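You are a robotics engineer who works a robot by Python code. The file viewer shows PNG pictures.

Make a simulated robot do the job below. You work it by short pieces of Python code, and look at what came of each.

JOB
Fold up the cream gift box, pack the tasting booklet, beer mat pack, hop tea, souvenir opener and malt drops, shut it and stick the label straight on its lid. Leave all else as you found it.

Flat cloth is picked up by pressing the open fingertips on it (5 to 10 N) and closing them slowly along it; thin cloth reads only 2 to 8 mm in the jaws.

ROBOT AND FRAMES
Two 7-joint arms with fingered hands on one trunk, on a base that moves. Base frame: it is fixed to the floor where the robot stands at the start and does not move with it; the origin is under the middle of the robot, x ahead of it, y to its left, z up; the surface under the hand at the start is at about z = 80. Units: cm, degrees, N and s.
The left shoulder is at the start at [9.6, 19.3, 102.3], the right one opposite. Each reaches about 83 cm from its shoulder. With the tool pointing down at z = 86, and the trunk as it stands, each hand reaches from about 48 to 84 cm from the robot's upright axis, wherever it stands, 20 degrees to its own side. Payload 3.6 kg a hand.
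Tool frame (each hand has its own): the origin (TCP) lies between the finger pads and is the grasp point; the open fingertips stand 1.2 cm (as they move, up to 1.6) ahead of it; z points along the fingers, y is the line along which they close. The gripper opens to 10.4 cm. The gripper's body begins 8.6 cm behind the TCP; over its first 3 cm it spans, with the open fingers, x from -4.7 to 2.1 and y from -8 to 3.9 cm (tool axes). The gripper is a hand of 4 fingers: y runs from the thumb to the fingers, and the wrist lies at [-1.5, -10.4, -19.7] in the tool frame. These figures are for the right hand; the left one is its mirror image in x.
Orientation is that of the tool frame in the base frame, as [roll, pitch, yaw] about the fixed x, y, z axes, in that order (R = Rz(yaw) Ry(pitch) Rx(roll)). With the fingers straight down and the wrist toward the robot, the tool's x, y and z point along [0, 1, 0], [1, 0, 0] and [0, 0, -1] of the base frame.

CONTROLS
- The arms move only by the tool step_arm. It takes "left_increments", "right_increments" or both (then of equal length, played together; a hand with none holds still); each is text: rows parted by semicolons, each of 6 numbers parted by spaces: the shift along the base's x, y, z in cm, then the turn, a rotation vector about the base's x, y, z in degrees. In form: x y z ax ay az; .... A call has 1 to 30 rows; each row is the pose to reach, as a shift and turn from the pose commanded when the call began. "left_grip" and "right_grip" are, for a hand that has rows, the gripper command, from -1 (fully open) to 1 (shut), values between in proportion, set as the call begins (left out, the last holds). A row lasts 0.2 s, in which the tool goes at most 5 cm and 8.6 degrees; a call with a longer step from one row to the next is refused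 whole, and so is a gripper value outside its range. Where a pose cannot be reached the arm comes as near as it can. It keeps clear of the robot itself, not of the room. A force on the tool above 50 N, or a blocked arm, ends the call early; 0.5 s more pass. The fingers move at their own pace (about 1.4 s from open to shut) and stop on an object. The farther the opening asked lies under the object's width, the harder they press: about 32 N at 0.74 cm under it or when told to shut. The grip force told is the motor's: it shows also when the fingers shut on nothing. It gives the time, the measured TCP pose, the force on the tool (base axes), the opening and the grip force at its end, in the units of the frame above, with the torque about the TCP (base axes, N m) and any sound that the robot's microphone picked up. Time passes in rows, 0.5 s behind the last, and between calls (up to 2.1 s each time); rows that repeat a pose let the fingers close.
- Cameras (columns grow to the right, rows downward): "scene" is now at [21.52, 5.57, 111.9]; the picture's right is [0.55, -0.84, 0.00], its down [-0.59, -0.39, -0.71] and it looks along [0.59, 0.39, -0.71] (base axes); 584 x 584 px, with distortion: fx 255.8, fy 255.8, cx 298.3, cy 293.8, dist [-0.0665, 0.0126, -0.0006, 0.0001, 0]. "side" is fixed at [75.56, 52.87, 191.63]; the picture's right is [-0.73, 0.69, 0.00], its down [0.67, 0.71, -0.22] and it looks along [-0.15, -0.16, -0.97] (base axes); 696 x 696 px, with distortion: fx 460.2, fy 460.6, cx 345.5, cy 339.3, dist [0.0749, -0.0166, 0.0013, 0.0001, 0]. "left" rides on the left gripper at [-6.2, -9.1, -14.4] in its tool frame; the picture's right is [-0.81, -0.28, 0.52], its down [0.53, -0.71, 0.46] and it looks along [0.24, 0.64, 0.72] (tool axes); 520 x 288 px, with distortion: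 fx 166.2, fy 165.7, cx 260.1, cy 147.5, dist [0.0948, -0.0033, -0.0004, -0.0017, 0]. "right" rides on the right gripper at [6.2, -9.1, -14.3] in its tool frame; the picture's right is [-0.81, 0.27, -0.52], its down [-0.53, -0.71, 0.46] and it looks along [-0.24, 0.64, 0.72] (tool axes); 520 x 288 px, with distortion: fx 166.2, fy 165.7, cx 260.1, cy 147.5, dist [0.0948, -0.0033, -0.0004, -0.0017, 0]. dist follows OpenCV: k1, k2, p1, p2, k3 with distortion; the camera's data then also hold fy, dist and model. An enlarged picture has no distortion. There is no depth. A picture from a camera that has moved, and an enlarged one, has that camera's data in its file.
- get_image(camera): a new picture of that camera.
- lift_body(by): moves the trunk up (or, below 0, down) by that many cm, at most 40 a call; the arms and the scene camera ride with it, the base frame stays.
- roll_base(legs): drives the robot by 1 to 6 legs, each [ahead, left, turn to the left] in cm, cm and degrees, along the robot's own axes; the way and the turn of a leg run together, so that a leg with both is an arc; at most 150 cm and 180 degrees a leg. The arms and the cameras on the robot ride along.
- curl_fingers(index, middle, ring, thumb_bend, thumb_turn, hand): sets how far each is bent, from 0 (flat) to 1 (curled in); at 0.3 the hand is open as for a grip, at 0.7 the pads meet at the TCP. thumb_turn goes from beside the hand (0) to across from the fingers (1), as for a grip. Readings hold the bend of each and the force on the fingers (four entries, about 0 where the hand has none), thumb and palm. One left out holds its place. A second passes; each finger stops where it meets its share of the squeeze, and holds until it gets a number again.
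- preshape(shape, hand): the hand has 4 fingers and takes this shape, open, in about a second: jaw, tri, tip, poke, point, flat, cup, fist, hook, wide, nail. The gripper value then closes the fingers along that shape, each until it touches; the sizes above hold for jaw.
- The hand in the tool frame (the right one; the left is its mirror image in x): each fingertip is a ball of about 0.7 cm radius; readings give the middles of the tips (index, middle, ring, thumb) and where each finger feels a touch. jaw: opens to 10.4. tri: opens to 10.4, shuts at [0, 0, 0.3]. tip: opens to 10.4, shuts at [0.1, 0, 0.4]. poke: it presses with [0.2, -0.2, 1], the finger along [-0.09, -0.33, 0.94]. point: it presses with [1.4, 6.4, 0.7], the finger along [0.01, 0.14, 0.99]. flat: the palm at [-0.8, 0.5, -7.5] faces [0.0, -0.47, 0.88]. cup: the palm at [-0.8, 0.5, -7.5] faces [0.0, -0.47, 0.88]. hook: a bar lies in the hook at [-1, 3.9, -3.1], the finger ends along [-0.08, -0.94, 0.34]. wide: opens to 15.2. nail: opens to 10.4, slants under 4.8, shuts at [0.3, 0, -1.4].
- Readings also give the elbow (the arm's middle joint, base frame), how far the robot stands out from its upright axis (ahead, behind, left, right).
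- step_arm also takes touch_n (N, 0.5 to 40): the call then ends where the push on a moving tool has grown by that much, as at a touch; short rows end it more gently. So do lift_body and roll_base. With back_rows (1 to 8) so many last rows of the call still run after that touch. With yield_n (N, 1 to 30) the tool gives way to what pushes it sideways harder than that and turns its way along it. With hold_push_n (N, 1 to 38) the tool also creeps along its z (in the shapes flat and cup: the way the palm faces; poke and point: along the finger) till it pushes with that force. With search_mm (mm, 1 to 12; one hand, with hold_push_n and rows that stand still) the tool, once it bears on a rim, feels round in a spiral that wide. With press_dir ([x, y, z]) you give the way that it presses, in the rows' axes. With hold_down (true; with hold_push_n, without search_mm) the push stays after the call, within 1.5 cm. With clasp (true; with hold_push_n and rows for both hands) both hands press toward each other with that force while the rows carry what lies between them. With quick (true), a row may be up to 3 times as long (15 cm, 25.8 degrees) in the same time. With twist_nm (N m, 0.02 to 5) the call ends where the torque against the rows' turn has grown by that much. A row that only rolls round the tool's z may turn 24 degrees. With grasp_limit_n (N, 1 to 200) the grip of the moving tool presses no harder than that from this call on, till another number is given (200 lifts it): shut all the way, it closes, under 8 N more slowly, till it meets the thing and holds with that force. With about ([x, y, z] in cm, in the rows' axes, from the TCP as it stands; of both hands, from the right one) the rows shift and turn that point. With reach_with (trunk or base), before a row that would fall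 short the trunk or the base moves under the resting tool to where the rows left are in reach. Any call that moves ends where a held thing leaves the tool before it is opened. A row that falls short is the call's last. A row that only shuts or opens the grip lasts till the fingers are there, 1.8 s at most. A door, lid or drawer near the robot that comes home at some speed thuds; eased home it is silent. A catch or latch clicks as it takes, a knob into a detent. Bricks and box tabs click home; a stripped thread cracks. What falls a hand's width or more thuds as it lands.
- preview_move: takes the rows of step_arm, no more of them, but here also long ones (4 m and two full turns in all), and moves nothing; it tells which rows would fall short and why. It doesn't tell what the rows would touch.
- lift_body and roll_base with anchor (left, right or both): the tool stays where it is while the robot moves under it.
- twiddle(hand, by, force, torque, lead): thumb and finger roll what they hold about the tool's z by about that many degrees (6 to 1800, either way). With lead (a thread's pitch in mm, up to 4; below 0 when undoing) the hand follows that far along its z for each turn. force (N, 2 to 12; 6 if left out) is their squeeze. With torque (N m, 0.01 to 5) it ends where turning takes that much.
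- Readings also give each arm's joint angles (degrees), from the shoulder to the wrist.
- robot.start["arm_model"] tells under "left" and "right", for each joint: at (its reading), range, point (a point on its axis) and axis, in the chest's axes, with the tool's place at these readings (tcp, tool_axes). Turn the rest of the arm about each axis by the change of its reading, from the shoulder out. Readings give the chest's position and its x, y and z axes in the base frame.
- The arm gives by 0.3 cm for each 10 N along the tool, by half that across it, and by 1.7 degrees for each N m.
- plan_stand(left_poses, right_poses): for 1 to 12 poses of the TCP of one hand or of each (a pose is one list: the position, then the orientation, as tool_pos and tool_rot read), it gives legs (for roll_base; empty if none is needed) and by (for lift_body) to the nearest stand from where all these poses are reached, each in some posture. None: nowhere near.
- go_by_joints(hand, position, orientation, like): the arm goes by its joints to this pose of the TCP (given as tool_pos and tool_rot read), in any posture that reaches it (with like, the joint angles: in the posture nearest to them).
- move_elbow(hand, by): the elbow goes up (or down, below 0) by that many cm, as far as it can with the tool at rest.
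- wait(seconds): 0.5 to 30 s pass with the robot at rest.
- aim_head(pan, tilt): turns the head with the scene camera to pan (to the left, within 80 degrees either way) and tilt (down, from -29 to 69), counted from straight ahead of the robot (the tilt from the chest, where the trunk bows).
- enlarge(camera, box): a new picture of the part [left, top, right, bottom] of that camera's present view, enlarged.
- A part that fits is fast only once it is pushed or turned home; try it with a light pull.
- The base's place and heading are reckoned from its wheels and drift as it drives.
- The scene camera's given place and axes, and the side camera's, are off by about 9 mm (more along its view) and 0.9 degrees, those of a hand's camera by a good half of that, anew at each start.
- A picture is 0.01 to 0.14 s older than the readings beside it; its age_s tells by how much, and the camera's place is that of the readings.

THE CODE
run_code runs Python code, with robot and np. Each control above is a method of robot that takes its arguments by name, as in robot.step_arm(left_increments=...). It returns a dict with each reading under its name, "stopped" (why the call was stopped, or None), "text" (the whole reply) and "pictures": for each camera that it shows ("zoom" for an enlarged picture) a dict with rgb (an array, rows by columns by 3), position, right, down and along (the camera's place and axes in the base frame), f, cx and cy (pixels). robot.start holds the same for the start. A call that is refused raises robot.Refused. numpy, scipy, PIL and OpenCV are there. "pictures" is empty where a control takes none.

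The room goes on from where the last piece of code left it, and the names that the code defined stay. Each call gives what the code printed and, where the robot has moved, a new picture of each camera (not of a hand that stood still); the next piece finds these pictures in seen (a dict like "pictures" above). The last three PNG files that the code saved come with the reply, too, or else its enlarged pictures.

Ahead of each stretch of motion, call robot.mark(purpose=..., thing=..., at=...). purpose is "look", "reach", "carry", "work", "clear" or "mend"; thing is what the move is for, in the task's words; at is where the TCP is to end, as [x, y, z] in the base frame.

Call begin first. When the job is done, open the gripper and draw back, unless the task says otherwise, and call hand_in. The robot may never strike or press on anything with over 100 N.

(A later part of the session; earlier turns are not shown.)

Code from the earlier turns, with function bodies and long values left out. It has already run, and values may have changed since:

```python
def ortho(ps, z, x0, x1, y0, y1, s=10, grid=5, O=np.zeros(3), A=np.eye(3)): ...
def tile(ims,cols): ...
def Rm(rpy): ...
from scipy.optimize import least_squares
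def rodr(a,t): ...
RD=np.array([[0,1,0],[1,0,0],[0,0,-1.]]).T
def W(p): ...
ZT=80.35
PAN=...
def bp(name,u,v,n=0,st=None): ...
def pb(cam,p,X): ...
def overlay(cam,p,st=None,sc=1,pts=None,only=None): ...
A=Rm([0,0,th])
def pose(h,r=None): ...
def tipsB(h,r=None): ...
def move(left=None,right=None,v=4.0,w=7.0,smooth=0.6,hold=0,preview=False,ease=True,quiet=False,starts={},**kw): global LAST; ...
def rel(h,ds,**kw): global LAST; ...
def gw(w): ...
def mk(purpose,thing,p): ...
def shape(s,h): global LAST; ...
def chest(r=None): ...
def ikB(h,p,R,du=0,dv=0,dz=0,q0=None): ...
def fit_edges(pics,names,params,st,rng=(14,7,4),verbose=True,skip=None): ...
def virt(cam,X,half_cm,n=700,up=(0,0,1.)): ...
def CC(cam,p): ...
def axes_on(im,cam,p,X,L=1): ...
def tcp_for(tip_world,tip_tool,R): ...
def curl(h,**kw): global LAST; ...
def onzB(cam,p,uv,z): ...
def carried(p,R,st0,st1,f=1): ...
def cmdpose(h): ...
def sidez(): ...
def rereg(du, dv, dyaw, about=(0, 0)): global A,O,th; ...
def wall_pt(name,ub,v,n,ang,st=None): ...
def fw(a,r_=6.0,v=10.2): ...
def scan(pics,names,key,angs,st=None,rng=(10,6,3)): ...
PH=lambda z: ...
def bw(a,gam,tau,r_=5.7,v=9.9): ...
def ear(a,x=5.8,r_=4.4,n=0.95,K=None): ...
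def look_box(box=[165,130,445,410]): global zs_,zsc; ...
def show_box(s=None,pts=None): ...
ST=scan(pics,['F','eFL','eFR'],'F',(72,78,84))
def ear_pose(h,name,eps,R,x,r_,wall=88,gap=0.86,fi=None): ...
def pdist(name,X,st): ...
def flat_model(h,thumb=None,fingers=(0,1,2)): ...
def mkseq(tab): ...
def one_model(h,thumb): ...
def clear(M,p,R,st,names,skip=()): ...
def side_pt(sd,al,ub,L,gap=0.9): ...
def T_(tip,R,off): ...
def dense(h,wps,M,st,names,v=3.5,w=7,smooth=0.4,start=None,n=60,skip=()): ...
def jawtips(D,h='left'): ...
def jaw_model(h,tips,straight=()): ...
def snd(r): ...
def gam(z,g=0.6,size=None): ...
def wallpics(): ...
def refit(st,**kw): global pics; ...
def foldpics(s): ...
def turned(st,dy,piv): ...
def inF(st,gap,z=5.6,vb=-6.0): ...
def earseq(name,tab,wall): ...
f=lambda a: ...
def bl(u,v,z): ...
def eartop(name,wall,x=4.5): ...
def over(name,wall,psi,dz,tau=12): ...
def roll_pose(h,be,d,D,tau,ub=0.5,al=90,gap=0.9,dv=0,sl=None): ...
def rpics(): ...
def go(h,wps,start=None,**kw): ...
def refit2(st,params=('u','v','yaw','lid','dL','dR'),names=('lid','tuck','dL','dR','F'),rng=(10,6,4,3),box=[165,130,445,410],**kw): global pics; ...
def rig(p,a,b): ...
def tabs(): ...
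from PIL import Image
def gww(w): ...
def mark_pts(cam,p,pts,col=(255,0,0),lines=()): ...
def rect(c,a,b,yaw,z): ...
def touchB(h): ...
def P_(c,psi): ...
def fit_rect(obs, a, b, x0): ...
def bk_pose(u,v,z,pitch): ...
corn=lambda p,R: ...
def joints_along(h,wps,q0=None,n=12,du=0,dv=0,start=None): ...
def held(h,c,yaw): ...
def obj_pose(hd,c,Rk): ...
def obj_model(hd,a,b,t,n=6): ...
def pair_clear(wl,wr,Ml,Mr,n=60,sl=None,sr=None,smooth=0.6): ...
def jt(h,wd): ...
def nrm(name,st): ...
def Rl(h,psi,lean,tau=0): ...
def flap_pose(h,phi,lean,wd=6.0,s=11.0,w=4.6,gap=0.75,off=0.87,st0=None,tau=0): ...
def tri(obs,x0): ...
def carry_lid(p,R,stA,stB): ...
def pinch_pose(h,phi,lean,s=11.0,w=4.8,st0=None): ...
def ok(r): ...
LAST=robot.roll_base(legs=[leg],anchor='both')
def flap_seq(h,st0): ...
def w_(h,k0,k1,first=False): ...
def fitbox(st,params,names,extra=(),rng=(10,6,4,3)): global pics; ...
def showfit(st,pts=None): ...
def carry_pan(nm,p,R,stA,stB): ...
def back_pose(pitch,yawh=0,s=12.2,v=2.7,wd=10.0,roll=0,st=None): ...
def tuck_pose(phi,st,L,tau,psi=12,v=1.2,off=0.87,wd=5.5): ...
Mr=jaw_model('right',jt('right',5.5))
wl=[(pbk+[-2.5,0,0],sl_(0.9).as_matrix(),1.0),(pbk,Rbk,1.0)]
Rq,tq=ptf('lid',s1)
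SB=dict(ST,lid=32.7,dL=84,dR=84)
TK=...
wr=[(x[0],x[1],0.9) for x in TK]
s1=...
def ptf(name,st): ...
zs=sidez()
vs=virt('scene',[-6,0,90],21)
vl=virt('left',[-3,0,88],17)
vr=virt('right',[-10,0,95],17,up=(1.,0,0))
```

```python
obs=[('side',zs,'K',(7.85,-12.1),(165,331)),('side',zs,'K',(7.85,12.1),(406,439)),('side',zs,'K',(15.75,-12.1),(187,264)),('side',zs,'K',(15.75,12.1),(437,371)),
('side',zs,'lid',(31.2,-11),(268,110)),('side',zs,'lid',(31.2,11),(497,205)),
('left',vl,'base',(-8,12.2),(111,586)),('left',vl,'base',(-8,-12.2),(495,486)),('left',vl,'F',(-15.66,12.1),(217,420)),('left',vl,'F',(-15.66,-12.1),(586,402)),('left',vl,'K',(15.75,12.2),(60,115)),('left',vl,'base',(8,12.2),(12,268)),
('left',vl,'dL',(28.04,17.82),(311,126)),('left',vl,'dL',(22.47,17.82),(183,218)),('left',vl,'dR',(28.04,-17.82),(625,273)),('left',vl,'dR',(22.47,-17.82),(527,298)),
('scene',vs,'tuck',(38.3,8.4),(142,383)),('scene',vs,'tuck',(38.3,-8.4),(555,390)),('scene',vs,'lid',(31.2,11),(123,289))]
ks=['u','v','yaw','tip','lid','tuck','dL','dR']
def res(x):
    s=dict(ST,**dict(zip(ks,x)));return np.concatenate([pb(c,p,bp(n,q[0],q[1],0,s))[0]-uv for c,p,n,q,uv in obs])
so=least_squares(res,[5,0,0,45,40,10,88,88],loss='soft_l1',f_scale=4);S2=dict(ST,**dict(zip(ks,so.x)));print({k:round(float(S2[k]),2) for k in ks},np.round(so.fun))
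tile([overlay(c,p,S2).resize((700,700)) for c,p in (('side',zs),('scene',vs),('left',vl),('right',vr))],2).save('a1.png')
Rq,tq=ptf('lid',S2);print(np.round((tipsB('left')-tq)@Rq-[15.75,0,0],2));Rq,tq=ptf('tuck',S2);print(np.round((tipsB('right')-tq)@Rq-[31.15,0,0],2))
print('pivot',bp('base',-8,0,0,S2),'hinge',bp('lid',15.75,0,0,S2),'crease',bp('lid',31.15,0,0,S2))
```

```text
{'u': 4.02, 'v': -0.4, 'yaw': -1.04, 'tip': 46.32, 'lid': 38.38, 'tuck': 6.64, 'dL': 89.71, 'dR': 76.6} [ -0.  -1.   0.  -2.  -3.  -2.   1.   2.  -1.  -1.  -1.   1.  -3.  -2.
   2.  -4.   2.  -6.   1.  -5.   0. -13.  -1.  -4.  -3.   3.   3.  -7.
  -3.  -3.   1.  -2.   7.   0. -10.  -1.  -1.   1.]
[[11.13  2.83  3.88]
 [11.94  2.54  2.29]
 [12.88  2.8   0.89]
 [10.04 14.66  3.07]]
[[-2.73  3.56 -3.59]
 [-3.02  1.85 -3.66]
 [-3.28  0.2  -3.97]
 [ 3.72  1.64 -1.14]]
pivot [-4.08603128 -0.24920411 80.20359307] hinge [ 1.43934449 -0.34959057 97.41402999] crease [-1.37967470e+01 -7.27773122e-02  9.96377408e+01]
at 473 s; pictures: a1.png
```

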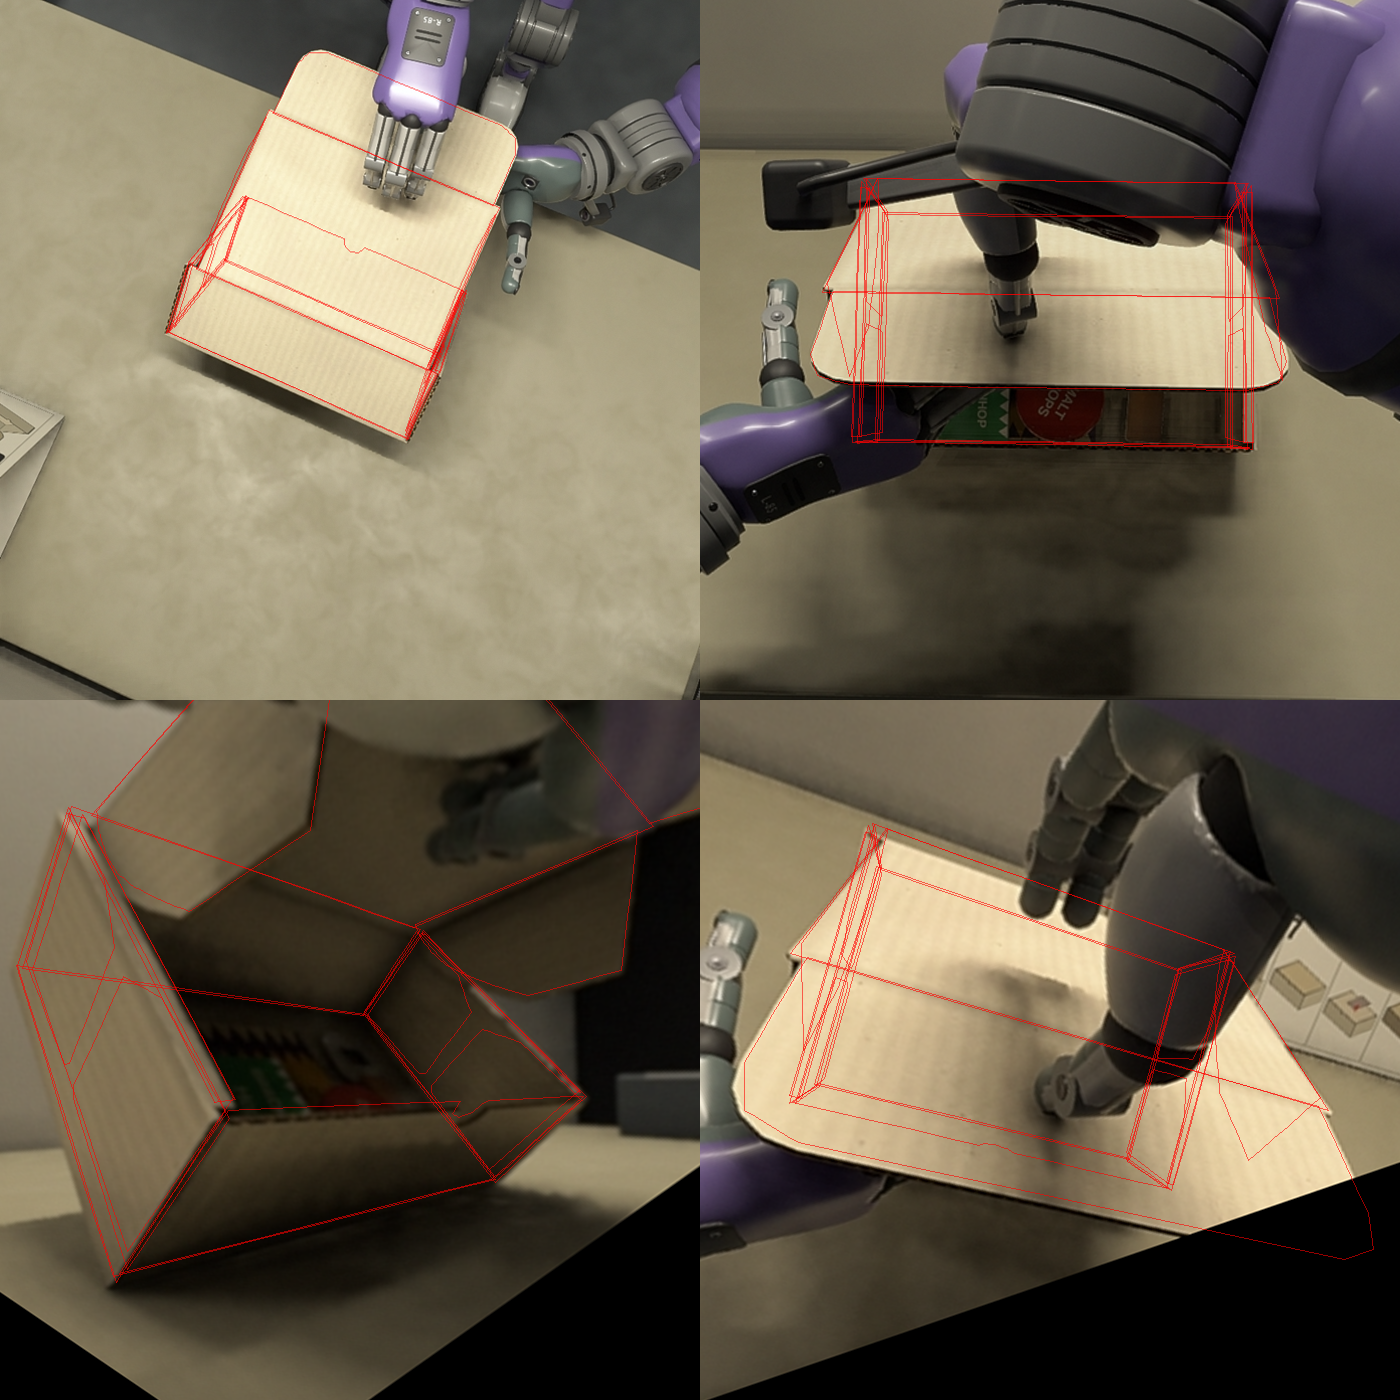

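```python
def tp(tip,lid,tk,L,tau,off=0.95):
    s=dict(S2,tip=tip,lid=lid);return tuck_pose(tk,s,L,tau,v=1.7,off=off)
LW=[tp(*a) for a in ((46,36,5,3.9,20,1.1),(40,35,4,4.1,20,1.1),(30,35,4,4.5,21),(20,35,4,4.9,22),(10,35,4,5.2,23),(3,35,4,5.3,24),(0,34,3,5.3,24),(0,30,2,5.3,24))]
wr=[(x[0],x[1],vv) for x,vv in zip(LW,(0.6,1.0,1.2,1.2,1.2,0.8,0.5,0.6))]
for x in LW: print(np.round(x[0],1),clear(Mr,x[0],x[1],x[2],['lid','tuck']),clear(jaw_model('left',LAST['left_fingertips']),*pose('left'),x[2],['lid','dL','F','sL','tuck']))
joints_along('right',wr,n=6)
pv=move(right=wr,w=5,smooth=0.3,preview=True)
```

```text
[-14.1   2.3 103.3] {'lid': '3.0 thumb', 'tuck': '0.1 thumb'} {'lid': '0.6 t2', 'dL': '2.1 thumb', 'F': '8.2 c0', 'sL': '5.9 thumb', 'tuck': '1.4 c2'}
[-11.8   2.3 105. ] {'lid': '3.1 thumb', 'tuck': '0.0 thumb'} {'lid': '2.1 t2', 'dL': '2.2 thumb', 'F': '7.9 c0', 'sL': '6.6 thumb', 'tuck': '2.2 t2'}
[ -8.    2.2 106.7] {'lid': '3.5 thumb', 'tuck': '-0.1 thumb'} {'lid': '4.7 t2', 'dL': '2.7 thumb', 'F': '7.5 c0', 'sL': '7.4 thumb', 'tuck': '4.4 t2'}
[ -3.9   2.1 107.8] {'lid': '3.9 thumb', 'tuck': '-0.1 thumb'} {'lid': '8.1 t2', 'dL': '4.1 thumb', 'F': '7.5 t0', 'sL': '7.8 thumb', 'tuck': '7.1 t2'}
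[  0.4   2.  108.2] {'lid': '4.2 thumb', 'tuck': '-0.1 thumb'} {'lid': '10.8 thumb', 'dL': '6.2 thumb', 'F': '7.8 t0', 'sL': '8.0 thumb', 'tuck': '10.1 t2'}
[  3.5   2.  108. ] {'lid': '4.3 thumb', 'tuck': '-0.1 thumb'} {'lid': '12.7 thumb', 'dL': '7.9 thumb', 'F': '8.3 t0', 'sL': '8.4 thumb', 'tuck': '12.4 t2'}
[  5.3   1.9 108. ] {'lid': '4.3 thumb', 'tuck': '-0.1 thumb'} {'lid': '13.8 thumb', 'dL': '8.7 thumb', 'F': '8.5 t0', 'sL': '8.7 thumb', 'tuck': '13.7 thumb'}
[  6.7   1.9 108.7] {'lid': '4.3 thumb', 'tuck': '-0.1 thumb'} {'lid': '14.8 thumb', 'dL': '9.2 thumb', 'F': '8.5 t0', 'sL': '8.7 thumb', 'tuck': '14.9 thumb'}
[-14.1   2.3 102.4] [115, 26, -81, 114, 34, -84, 77] 0.0 30
[-11.1   2.3 105.3] [119, 26, -81, 107, 39, -79, 72] 0.0 36
[ -5.5   2.1 107.4] [119, 22, -77, 94, 39, -73, 63] 0.0 42
[  0.3   2.  108.2] [117, 17, -74, 78, 39, -65, 53] 0.0 40
[  4.1   2.  108. ] [116, 12, -71, 66, 38, -59, 47] 0.0 35
[  6.7   1.9 108.7] [118, 7, -69, 54, 40, -55, 40] 0.0 30
26 rows: every row is in reach
right fingertips at the last pose, as now bent (base frame): [[65.6, 47.4, 109.4], [66.6, 46.0, 109.4], [67.5, 44.5, 109.7], [60.6, 43.2, 106.6]]
at 473 s; pictures: scene, side
```

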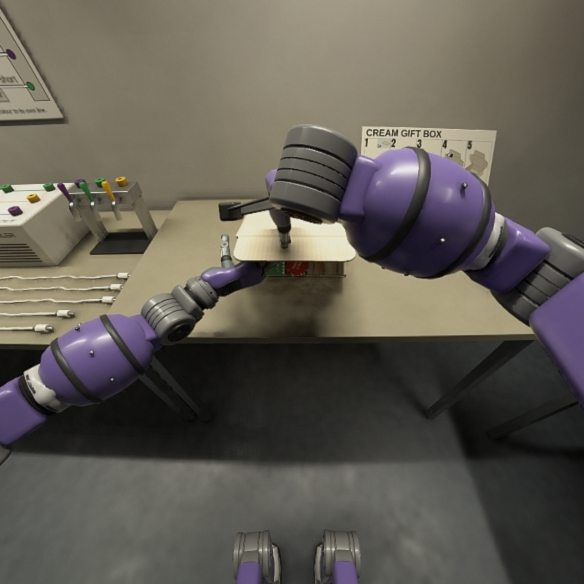

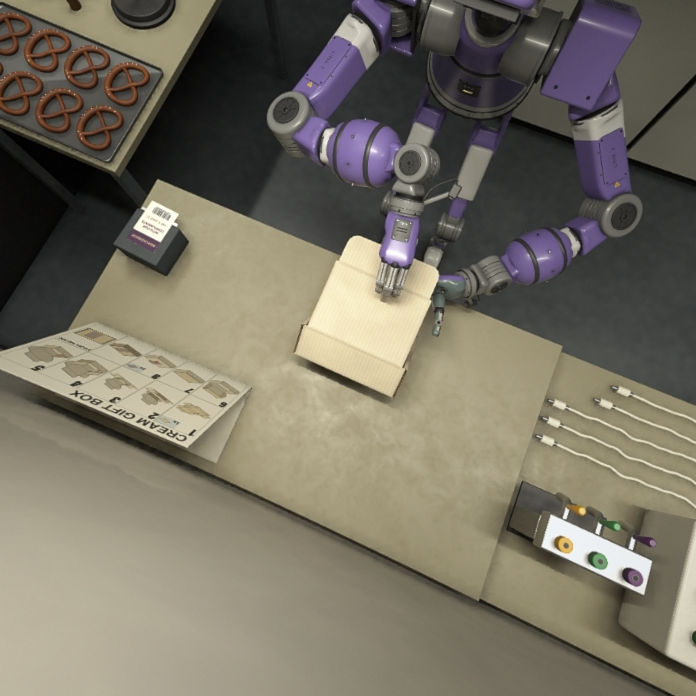

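```python
LW=[tp(*a) for a in ((45,37,5,3.7,20,1.1),(39,37,4,3.6,20,1.1),(30,39,4,3.6,21),(20,42,4,3.6,22),(10,44,5,3.6,23),(3,45,5,3.6,24),(0,44,5,3.6,24),(0,40,4,3.6,24))]
wr=[(x[0],x[1],vv) for x,vv in zip(LW,(0.5,0.9,1.2,1.2,1.1,0.7,0.5,0.6))]
print([np.round(x[0],1).tolist() for x in LW])
mk('mend','cream gift box',LW[-1][0])
r=move(right=wr[:4],w=5,smooth=0.3)
touchB('right');touchB('left')
zs=sidez();vs=virt('scene',[0,0,90],21);vl=virt('left',[0,0,88],17);vr=virt('right',[0,0,93],17,up=(1.,0,0))
S3=dict(S2,tip=20,lid=42,tuck=4)
tile([overlay(c,p,S3).resize((700,700)) for c,p in (('side',zs),('scene',vs),('left',vl),('right',vr))],2).save('a1.png')
```

```text
[[-13.6, 2.3, 103.2], [-11.2, 2.3, 104.5], [-7.8, 2.2, 105.1], [-4.3, 2.1, 105.2], [-0.6, 2.0, 105.0], [1.9, 2.0, 104.6], [3.4, 2.0, 104.7], [4.5, 1.9, 105.5]]
left p [-9.67  8.44 95.8 ] y [-0.16 -0.99 -0.01] z [ 0.96 -0.15  0.24] F [ 0.1  0.1 -0.6] w 10.64 g 0.1 ff [0.0, 0.1, 0.0, 0.0, 0.0, 0.0] q [61, 46, -54, 101, -138, -15, 92]
right p [ -3.97   2.2  104.72] y [0.91 0.17 0.38] z [ 0.37  0.06 -0.93] F [1.  0.8 0.8] w 5.45 g 0.0 ff [0.0, 0.0, 0.0, 0.0, 0.8, 0.0] q [108, 19, -68, 91, 30, -74, 56]
  | right_touch: [-, -, -, [0.4, -3.87, 1.18]] | right joints allow a turn about the tool's z of: [100.0, -110.0]
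3 [ -7.12   2.   102.16] from tip centre [-0.12  0.4  -0.91]
at 476 s; pictures: scene, right, side, a1.png
```

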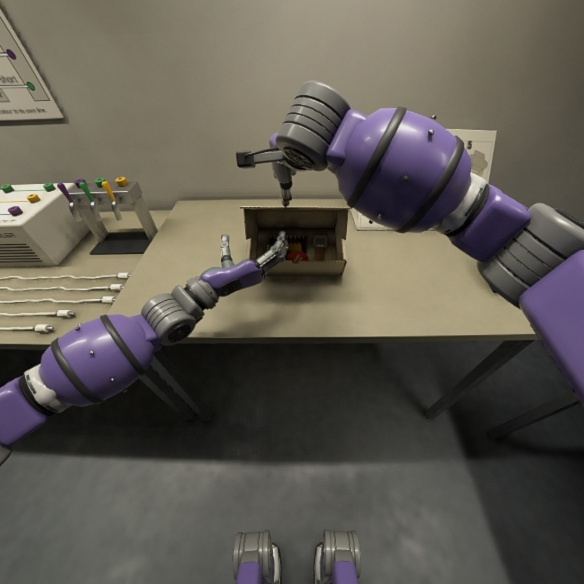

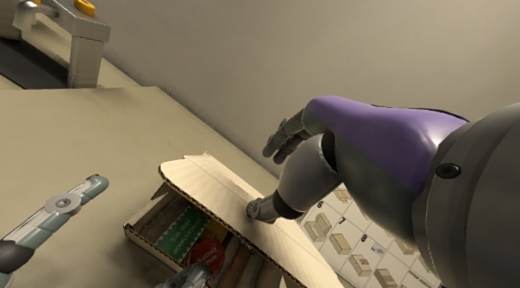

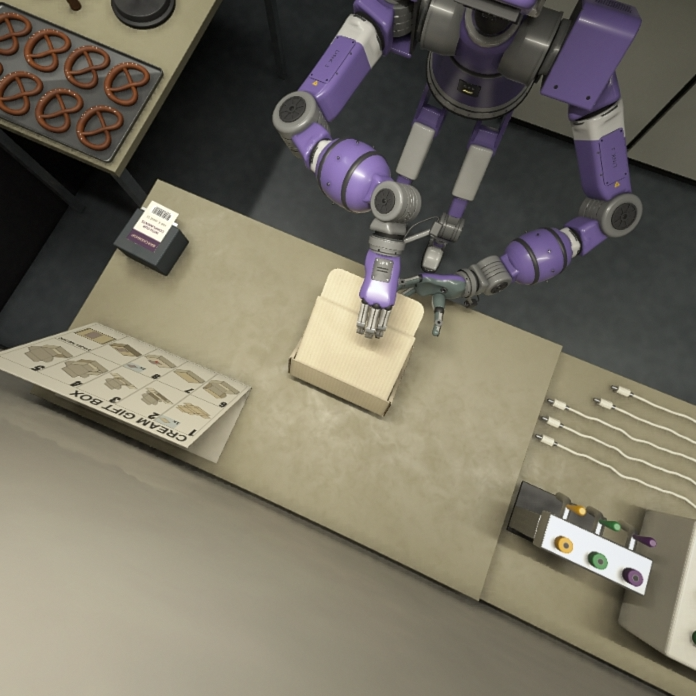

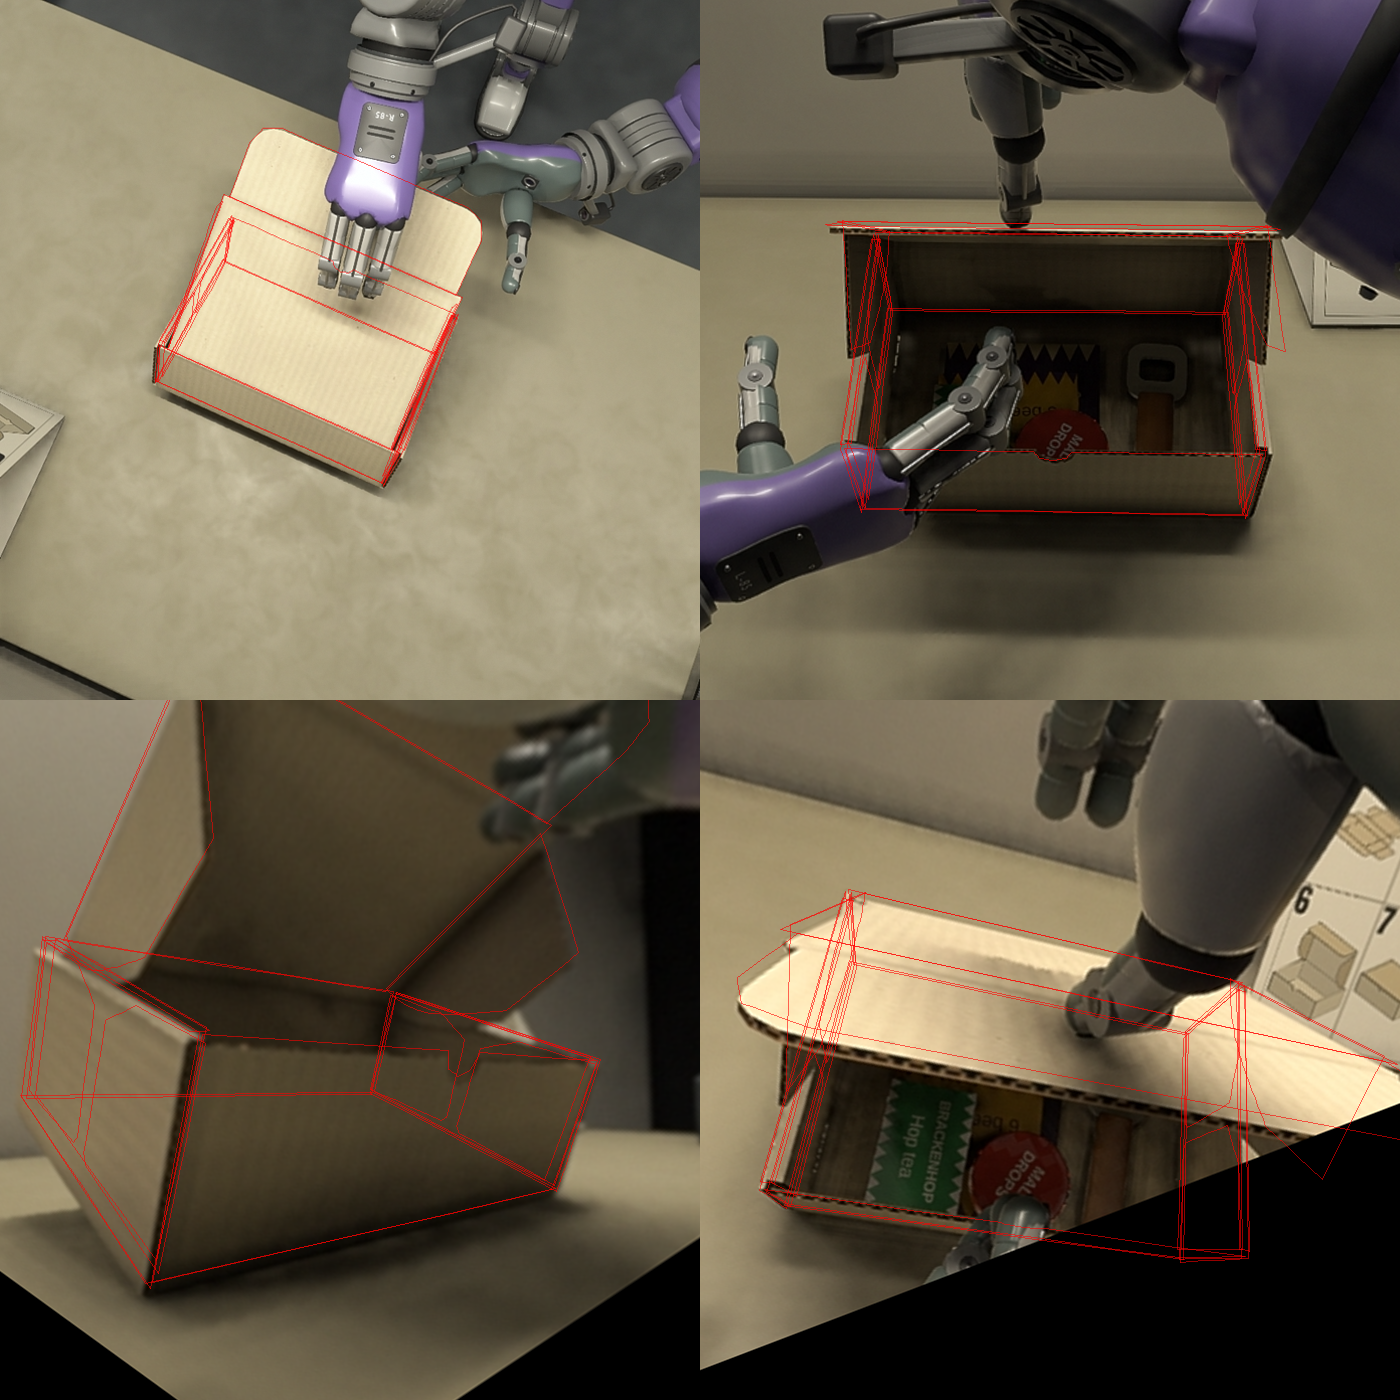

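```python
r=move(right=wr[4:],w=5,smooth=0.3)
touchB('right')
zs=sidez();vs=virt('scene',[4,0,90],21);vl=virt('left',[3,0,88],17);vr=virt('right',[3,0,88],17,up=(1.,0,0))
pics=[('side',zs),('scene',vs),('left',vl),('right',vr)]
S3=fit_edges(pics,['lid','tuck','dL','dR','F','oL','oR'],['u','v','yaw','lid','tuck','dL','dR'],dict(S2,tip=0,lid=39,tuck=3,dL=87,dR=87),rng=(14,8,5,3))
showfit(S3)
```

```text
left p [-9.67  8.44 95.79] y [-0.16 -0.99 -0.01] z [ 0.96 -0.15  0.24] F [-0.   0.2  0.2] w 10.58 g 0.0 ff [0.0, 0.1, 0.0, 0.1, 0.0, 0.0] q [61, 46, -54, 101, -138, -15, 92]
right p [  4.35   2.06 105.58] y [0.9  0.18 0.41] z [ 0.4   0.08 -0.91] F [ 0.1 -0.   0.3] w 5.41 g 0.1 ff [0.0, 0.1, 0.0, 0.1, 0.2, 0.0] q [112, 12, -67, 66, 34, -59, 46]
  | right joints allow a turn about the tool's z of: [60.0, -60.0]
{'u': 3.95, 'v': -0.38, 'yaw': -0.64, 'lid': 41.59, 'tuck': -0.91, 'dL': 86.66, 'dR': 83.64} n 254 inl 195
at 479 s; pictures: scene, right, side, a1.png
```

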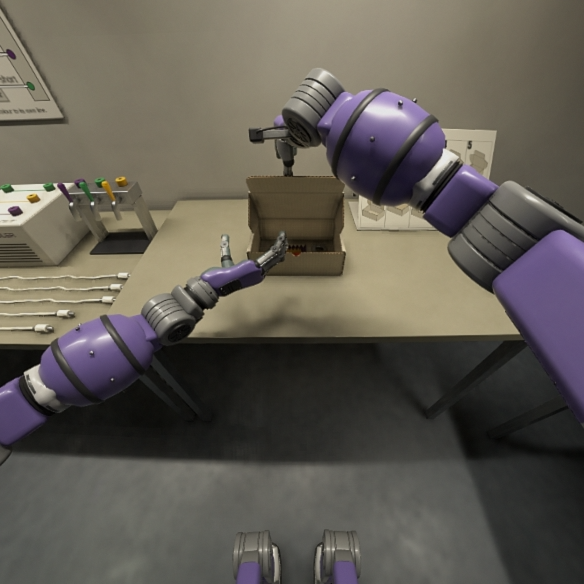

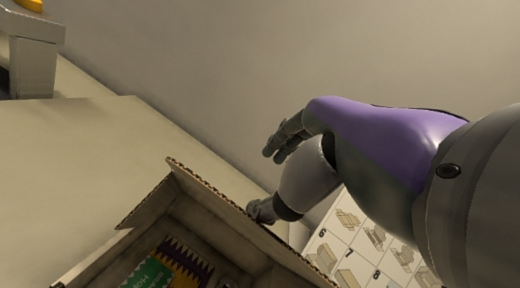

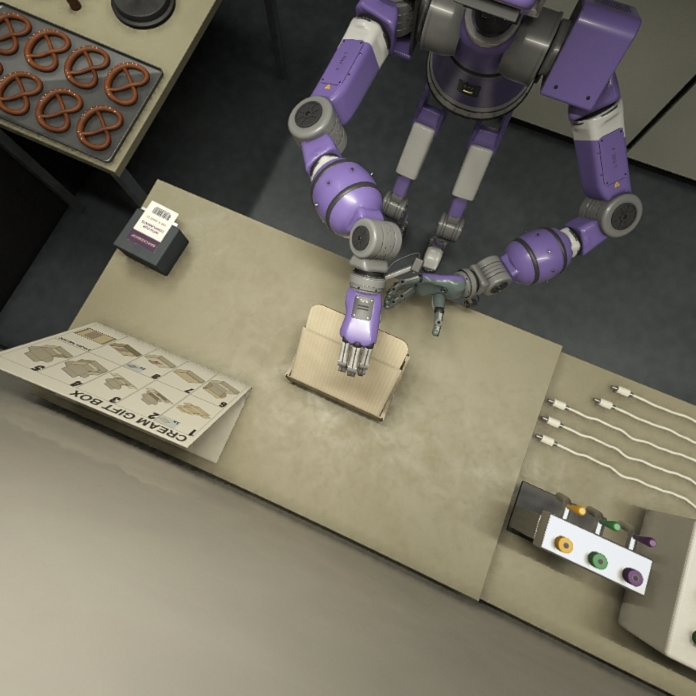

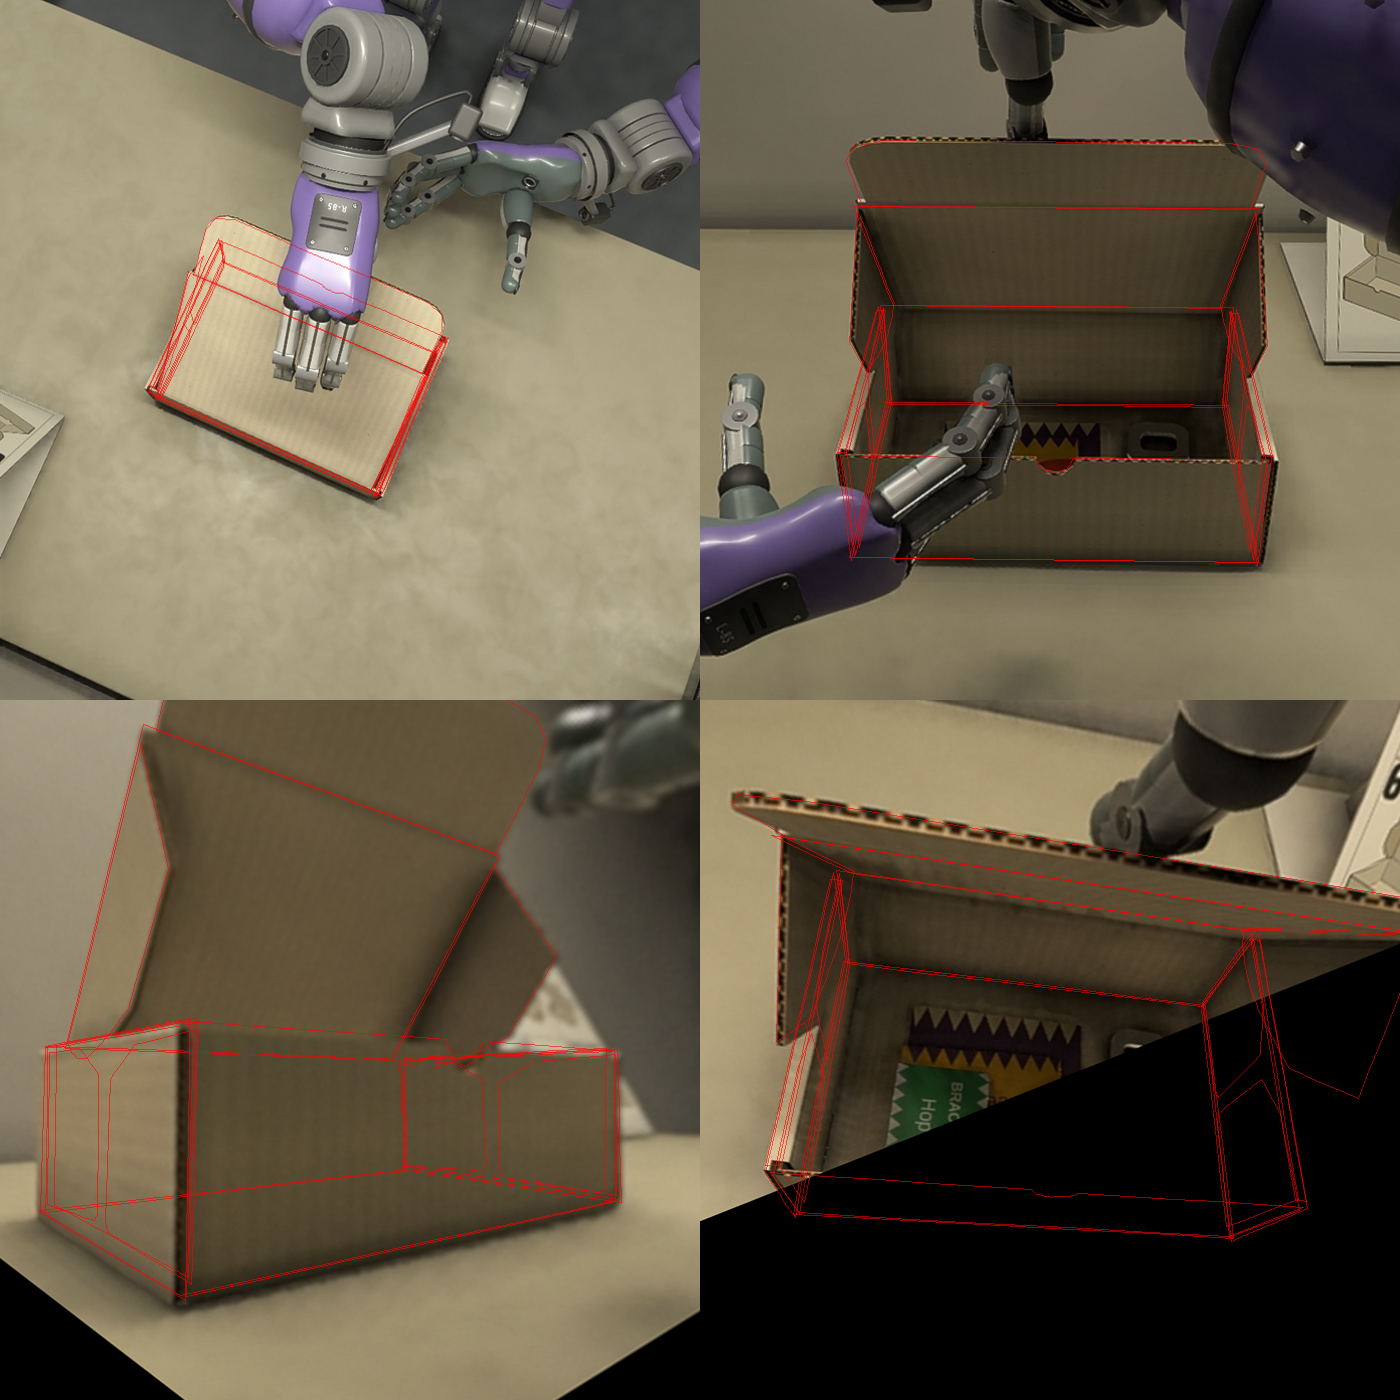

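```python
ST.update({k:float(S3[k]) for k in ('u','v','yaw','lid','tuck','dL','dR')});ST['tip']=0
def orthoL(cam,p,z,s=30):
    Ab=A@Rm([0,0,ST['yaw']]);Ob=W([ST['u'],ST['v'],0]);q=dict(CC(cam,p));q['rgb']=np.clip((q['rgb']/255.)**0.55*255,0,255).astype(np.uint8)
    return ortho([q],z,-9,9,-12,12,s=s,grid=1,O=Ob,A=Ab)
a=virt('right',bl(0,0,82),13,up=(1.,0,0));b=virt('scene',bl(0,0,82),13)
tile([orthoL('right',a,80.9),orthoL('right',a,82.1),orthoL('right',a,83.3),orthoL('scene',b,80.9)],2).save('a1.png')
```

```text
at 479 s; pictures: a1.png
```

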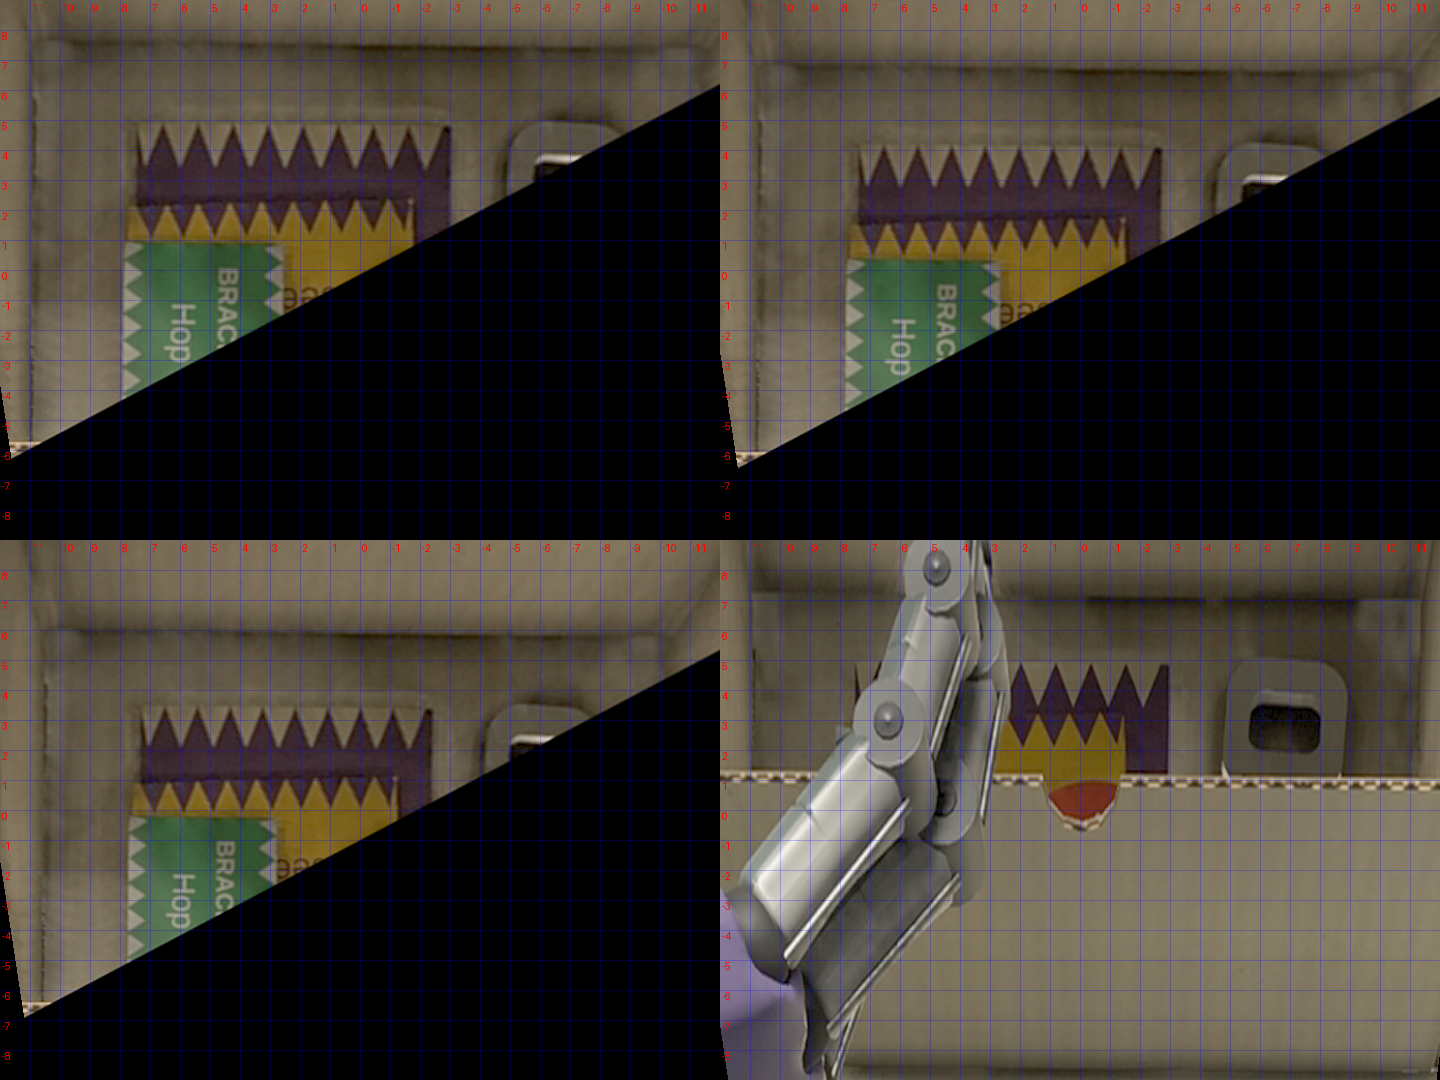

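```python
def ptf(name,st):
    par,hp,od,_=PAN[name]
    if par is None:
        R=Rm([0,0,st['yaw']]);t=np.array([st['u'],st['v'],ZT-0.1+st.get('dz',0)]);a=st.get('tip',0)
        if a:
            e=np.array([-8.0*np.sign(a),0,-0.15]);pv=t+R@e;R2=R@Rm([0,-a,0]);t=pv-R2@e;R=R2
        return R,t
    R,t=ptf(par,st); ax=np.cross([od[0],od[1],0],[0,0,1.]); Ri=rodr(ax,np.radians(st.get(name,0))); h=np.array([hp[0],hp[1],0.])
    return R@Ri,t+R@(h-Ri@h)
print(bp('F',-13.3,0,0,dict(ST,tip=-40,u=-13.2)),bp('F',-13.3,0,0,ST))
def fw_pose(st,tau,rho,psi=0,v=0.4,dep=2.5):
    R=Rm([0,0,st['yaw']+psi])@Rm([0,-tau,0])@Rm([rho,0,0])@RD
    return bp('F',-15.66+dep,v,0,st)-R@[0,0,0.35],R
Mc=jaw_model('right',jt('right',0.2));Mo=jaw_model('right',jt('right',3.4))
for rho in (4,15,28):
    print('rho',rho)
    for st_,tau in ((ST,18),(dict(ST,u=-13.2,tip=-40),-10),(dict(ST,u=-13.2,tip=-40),-20),(dict(ST,u=-13.2),18)):
        p,R=fw_pose(st_,tau,rho);q,e,mg,pts=ikB('right',p,R,q0=np.array([71,17,-47,96,25,-78,32.]))
        print('  ',np.round(p,1),tau,np.round(q).astype(int).tolist(),round(e,2),round(mg),clear(Mo,p,R,st_,['lid','tuck','dR','F']))
```

```text
[-13.8377736   -0.37284366  94.656436  ] [-4.02249979 -0.29048124 85.69859722]
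rho 4
   [-4.1  0.1 85.9] 18 [75, 11, -51, 84, 2, -68, 53] 0.0 34 {'lid': '7.1 c1', 'tuck': '7.8 palm', 'dR': '7.4 palm', 'F': '1.4 thumb'}
   [-13.9   0.   94.9] -10 [112, 22, -79, 93, 59, -86, 70] 0.0 29 {'lid': '7.4 c1', 'tuck': '8.8 c2', 'dR': '8.0 c2', 'F': '1.2 thumb'}
   [-13.8   0.   94.9] -20 [116, 19, -82, 82, 72, -86, 64] 0.0 29 {'lid': '7.1 c1', 'tuck': '8.0 palm', 'dR': '7.5 palm', 'F': '1.3 thumb'}
   [-21.3   0.1  85.9] 18 [51, 14, -49, 123, -14, -88, 50] 0.0 21 {'lid': '7.1 c1', 'tuck': '7.8 palm', 'dR': '7.4 palm', 'F': '1.4 thumb'}
rho 15
   [-4.1  0.  85.9] 18 [71, 13, -44, 86, 9, -59, 51] 0.0 36 {'lid': '7.2 c1', 'tuck': '7.8 palm', 'dR': '6.1 palm', 'F': '1.4 thumb'}
   [-13.9  -0.1  94.9] -10 [101, 26, -66, 97, 56, -84, 70] 0.0 31 {'lid': '7.5 c1', 'tuck': '9.0 c1', 'dR': '6.8 palm', 'F': '1.2 thumb'}
   [-13.8  -0.1  94.9] -20 [107, 24, -71, 86, 69, -83, 67] 0.0 32 {'lid': '7.2 c1', 'tuck': '8.0 palm', 'dR': '6.2 palm', 'F': '1.3 thumb'}
   [-21.3   0.   85.9] 18 [50, 21, -47, 125, -5, -78, 58] 0.0 19 {'lid': '7.2 c1', 'tuck': '7.8 palm', 'dR': '6.1 palm', 'F': '1.4 thumb'}
rho 28
   [-4.1 -0.1 85.9] 18 [66, 15, -38, 86, 21, -47, 46] 0.0 38 {'lid': '7.4 c1', 'tuck': '8.0 palm', 'dR': '5.0 palm', 'F': '1.4 thumb'}
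   [-13.9  -0.1  94.9] -10 [88, 27, -51, 100, 53, -80, 68] 0.0 35 {'lid': '7.5 c1', 'tuck': '9.1 c0', 'dR': '5.6 palm', 'F': '1.2 thumb'}
   [-13.8  -0.1  94.8] -20 [95, 27, -57, 91, 65, -81, 68] 0.0 34 {'lid': '7.4 c1', 'tuck': '8.2 palm', 'dR': '5.1 palm', 'F': '1.3 thumb'}
   [-21.3  -0.1  85.9] 18 [44, 25, -39, 125, 5, -62, 59] 0.0 19 {'lid': '7.4 c1', 'tuck': '8.0 palm', 'dR': '5.0 palm', 'F': '1.4 thumb'}
at 479 s; pictures: none, as the robot has not moved
```

```python
import inspect
ims=[virt('scene',bl(0,0,90),24)['rgb'],sidez()['rgb']]
ims=[np.array(Image.fromarray(i).resize((700,700))) for i in ims]
tile(ims,2).save('a1.png')
pl=robot.get_image(camera='left')['pictures']['left'];pr=robot.get_image(camera='right')['pictures']['right']
tile([np.array(Image.fromarray(p['rgb']).resize((1040,576))) for p in (pl,pr)],1).save('a2.png')
Image.fromarray(robot.get_image(camera='side')['pictures']['side']['rgb']).resize((1044,1044)).save('a3.png')
print({k:(v[0],v[1],v[2],np.round(v[3],2).tolist()) for k,v in PAN.items() if k in('base','F','K','lid','tuck','dL','iL','eFL')})
```

```text
{'base': (None, None, None, [[-7.85, -12.05], [7.85, -12.05], [7.85, 12.05], [-7.85, 12.05]]), 'F': ('base', (-7.85, 0), (-1, 0), [[-7.85, -11.8], [-15.66, -11.8], [-15.66, -1.08], [-14.9, -0.75], [-14.6, 0.0], [-14.9, 0.75], [-15.66, 1.08], [-15.66, 11.8], [-7.85, 11.8]]), 'K': ('base', (7.85, 0), (1, 0), [[7.85, -11.8], [15.75, -11.8], [15.75, 11.8], [7.85, 11.8]]), 'lid': ('K', (15.75, 0), (1, 0), [[15.75, -11.0], [31.2, -11.0], [31.2, 11.0], [15.75, 11.0]]), 'tuck': ('lid', (31.15, 0), (1, 0), [[31.15, -10.5], [36.2, -10.5], [37.7, -9.9], [38.3, -8.4], [38.3, 8.4], [37.7, 9.9], [36.2, 10.5], [31.15, 10.5]]), 'eFL': ('F', (0, 11.8), (0, 1), [[-8.2, 11.8], [-8.2, 18.85], [-8.55, 19.2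], [-13.9, 19.2], [-15.14, 16.75], [-15.45, 11.8]]), 'dL': ('lid', (0, 11), (0, 1), [[16.0, 11.0], [16.15, 12.0], [16.7, 13.2], [17.6, 14.4], [18.9, 15.5], [20.5, 16.6], [22.47, 17.82], [28.04, 17.82], [30.5, 11.0]]), 'iL': ('sL', (0, 20.55), (0, 1), [[-7.6, 20.55], [-7.29, 28.1], [7.29, 28.1], [7.6, 20.55]])}
at 479 s; pictures: a1.png, a2.png, a3.png
```

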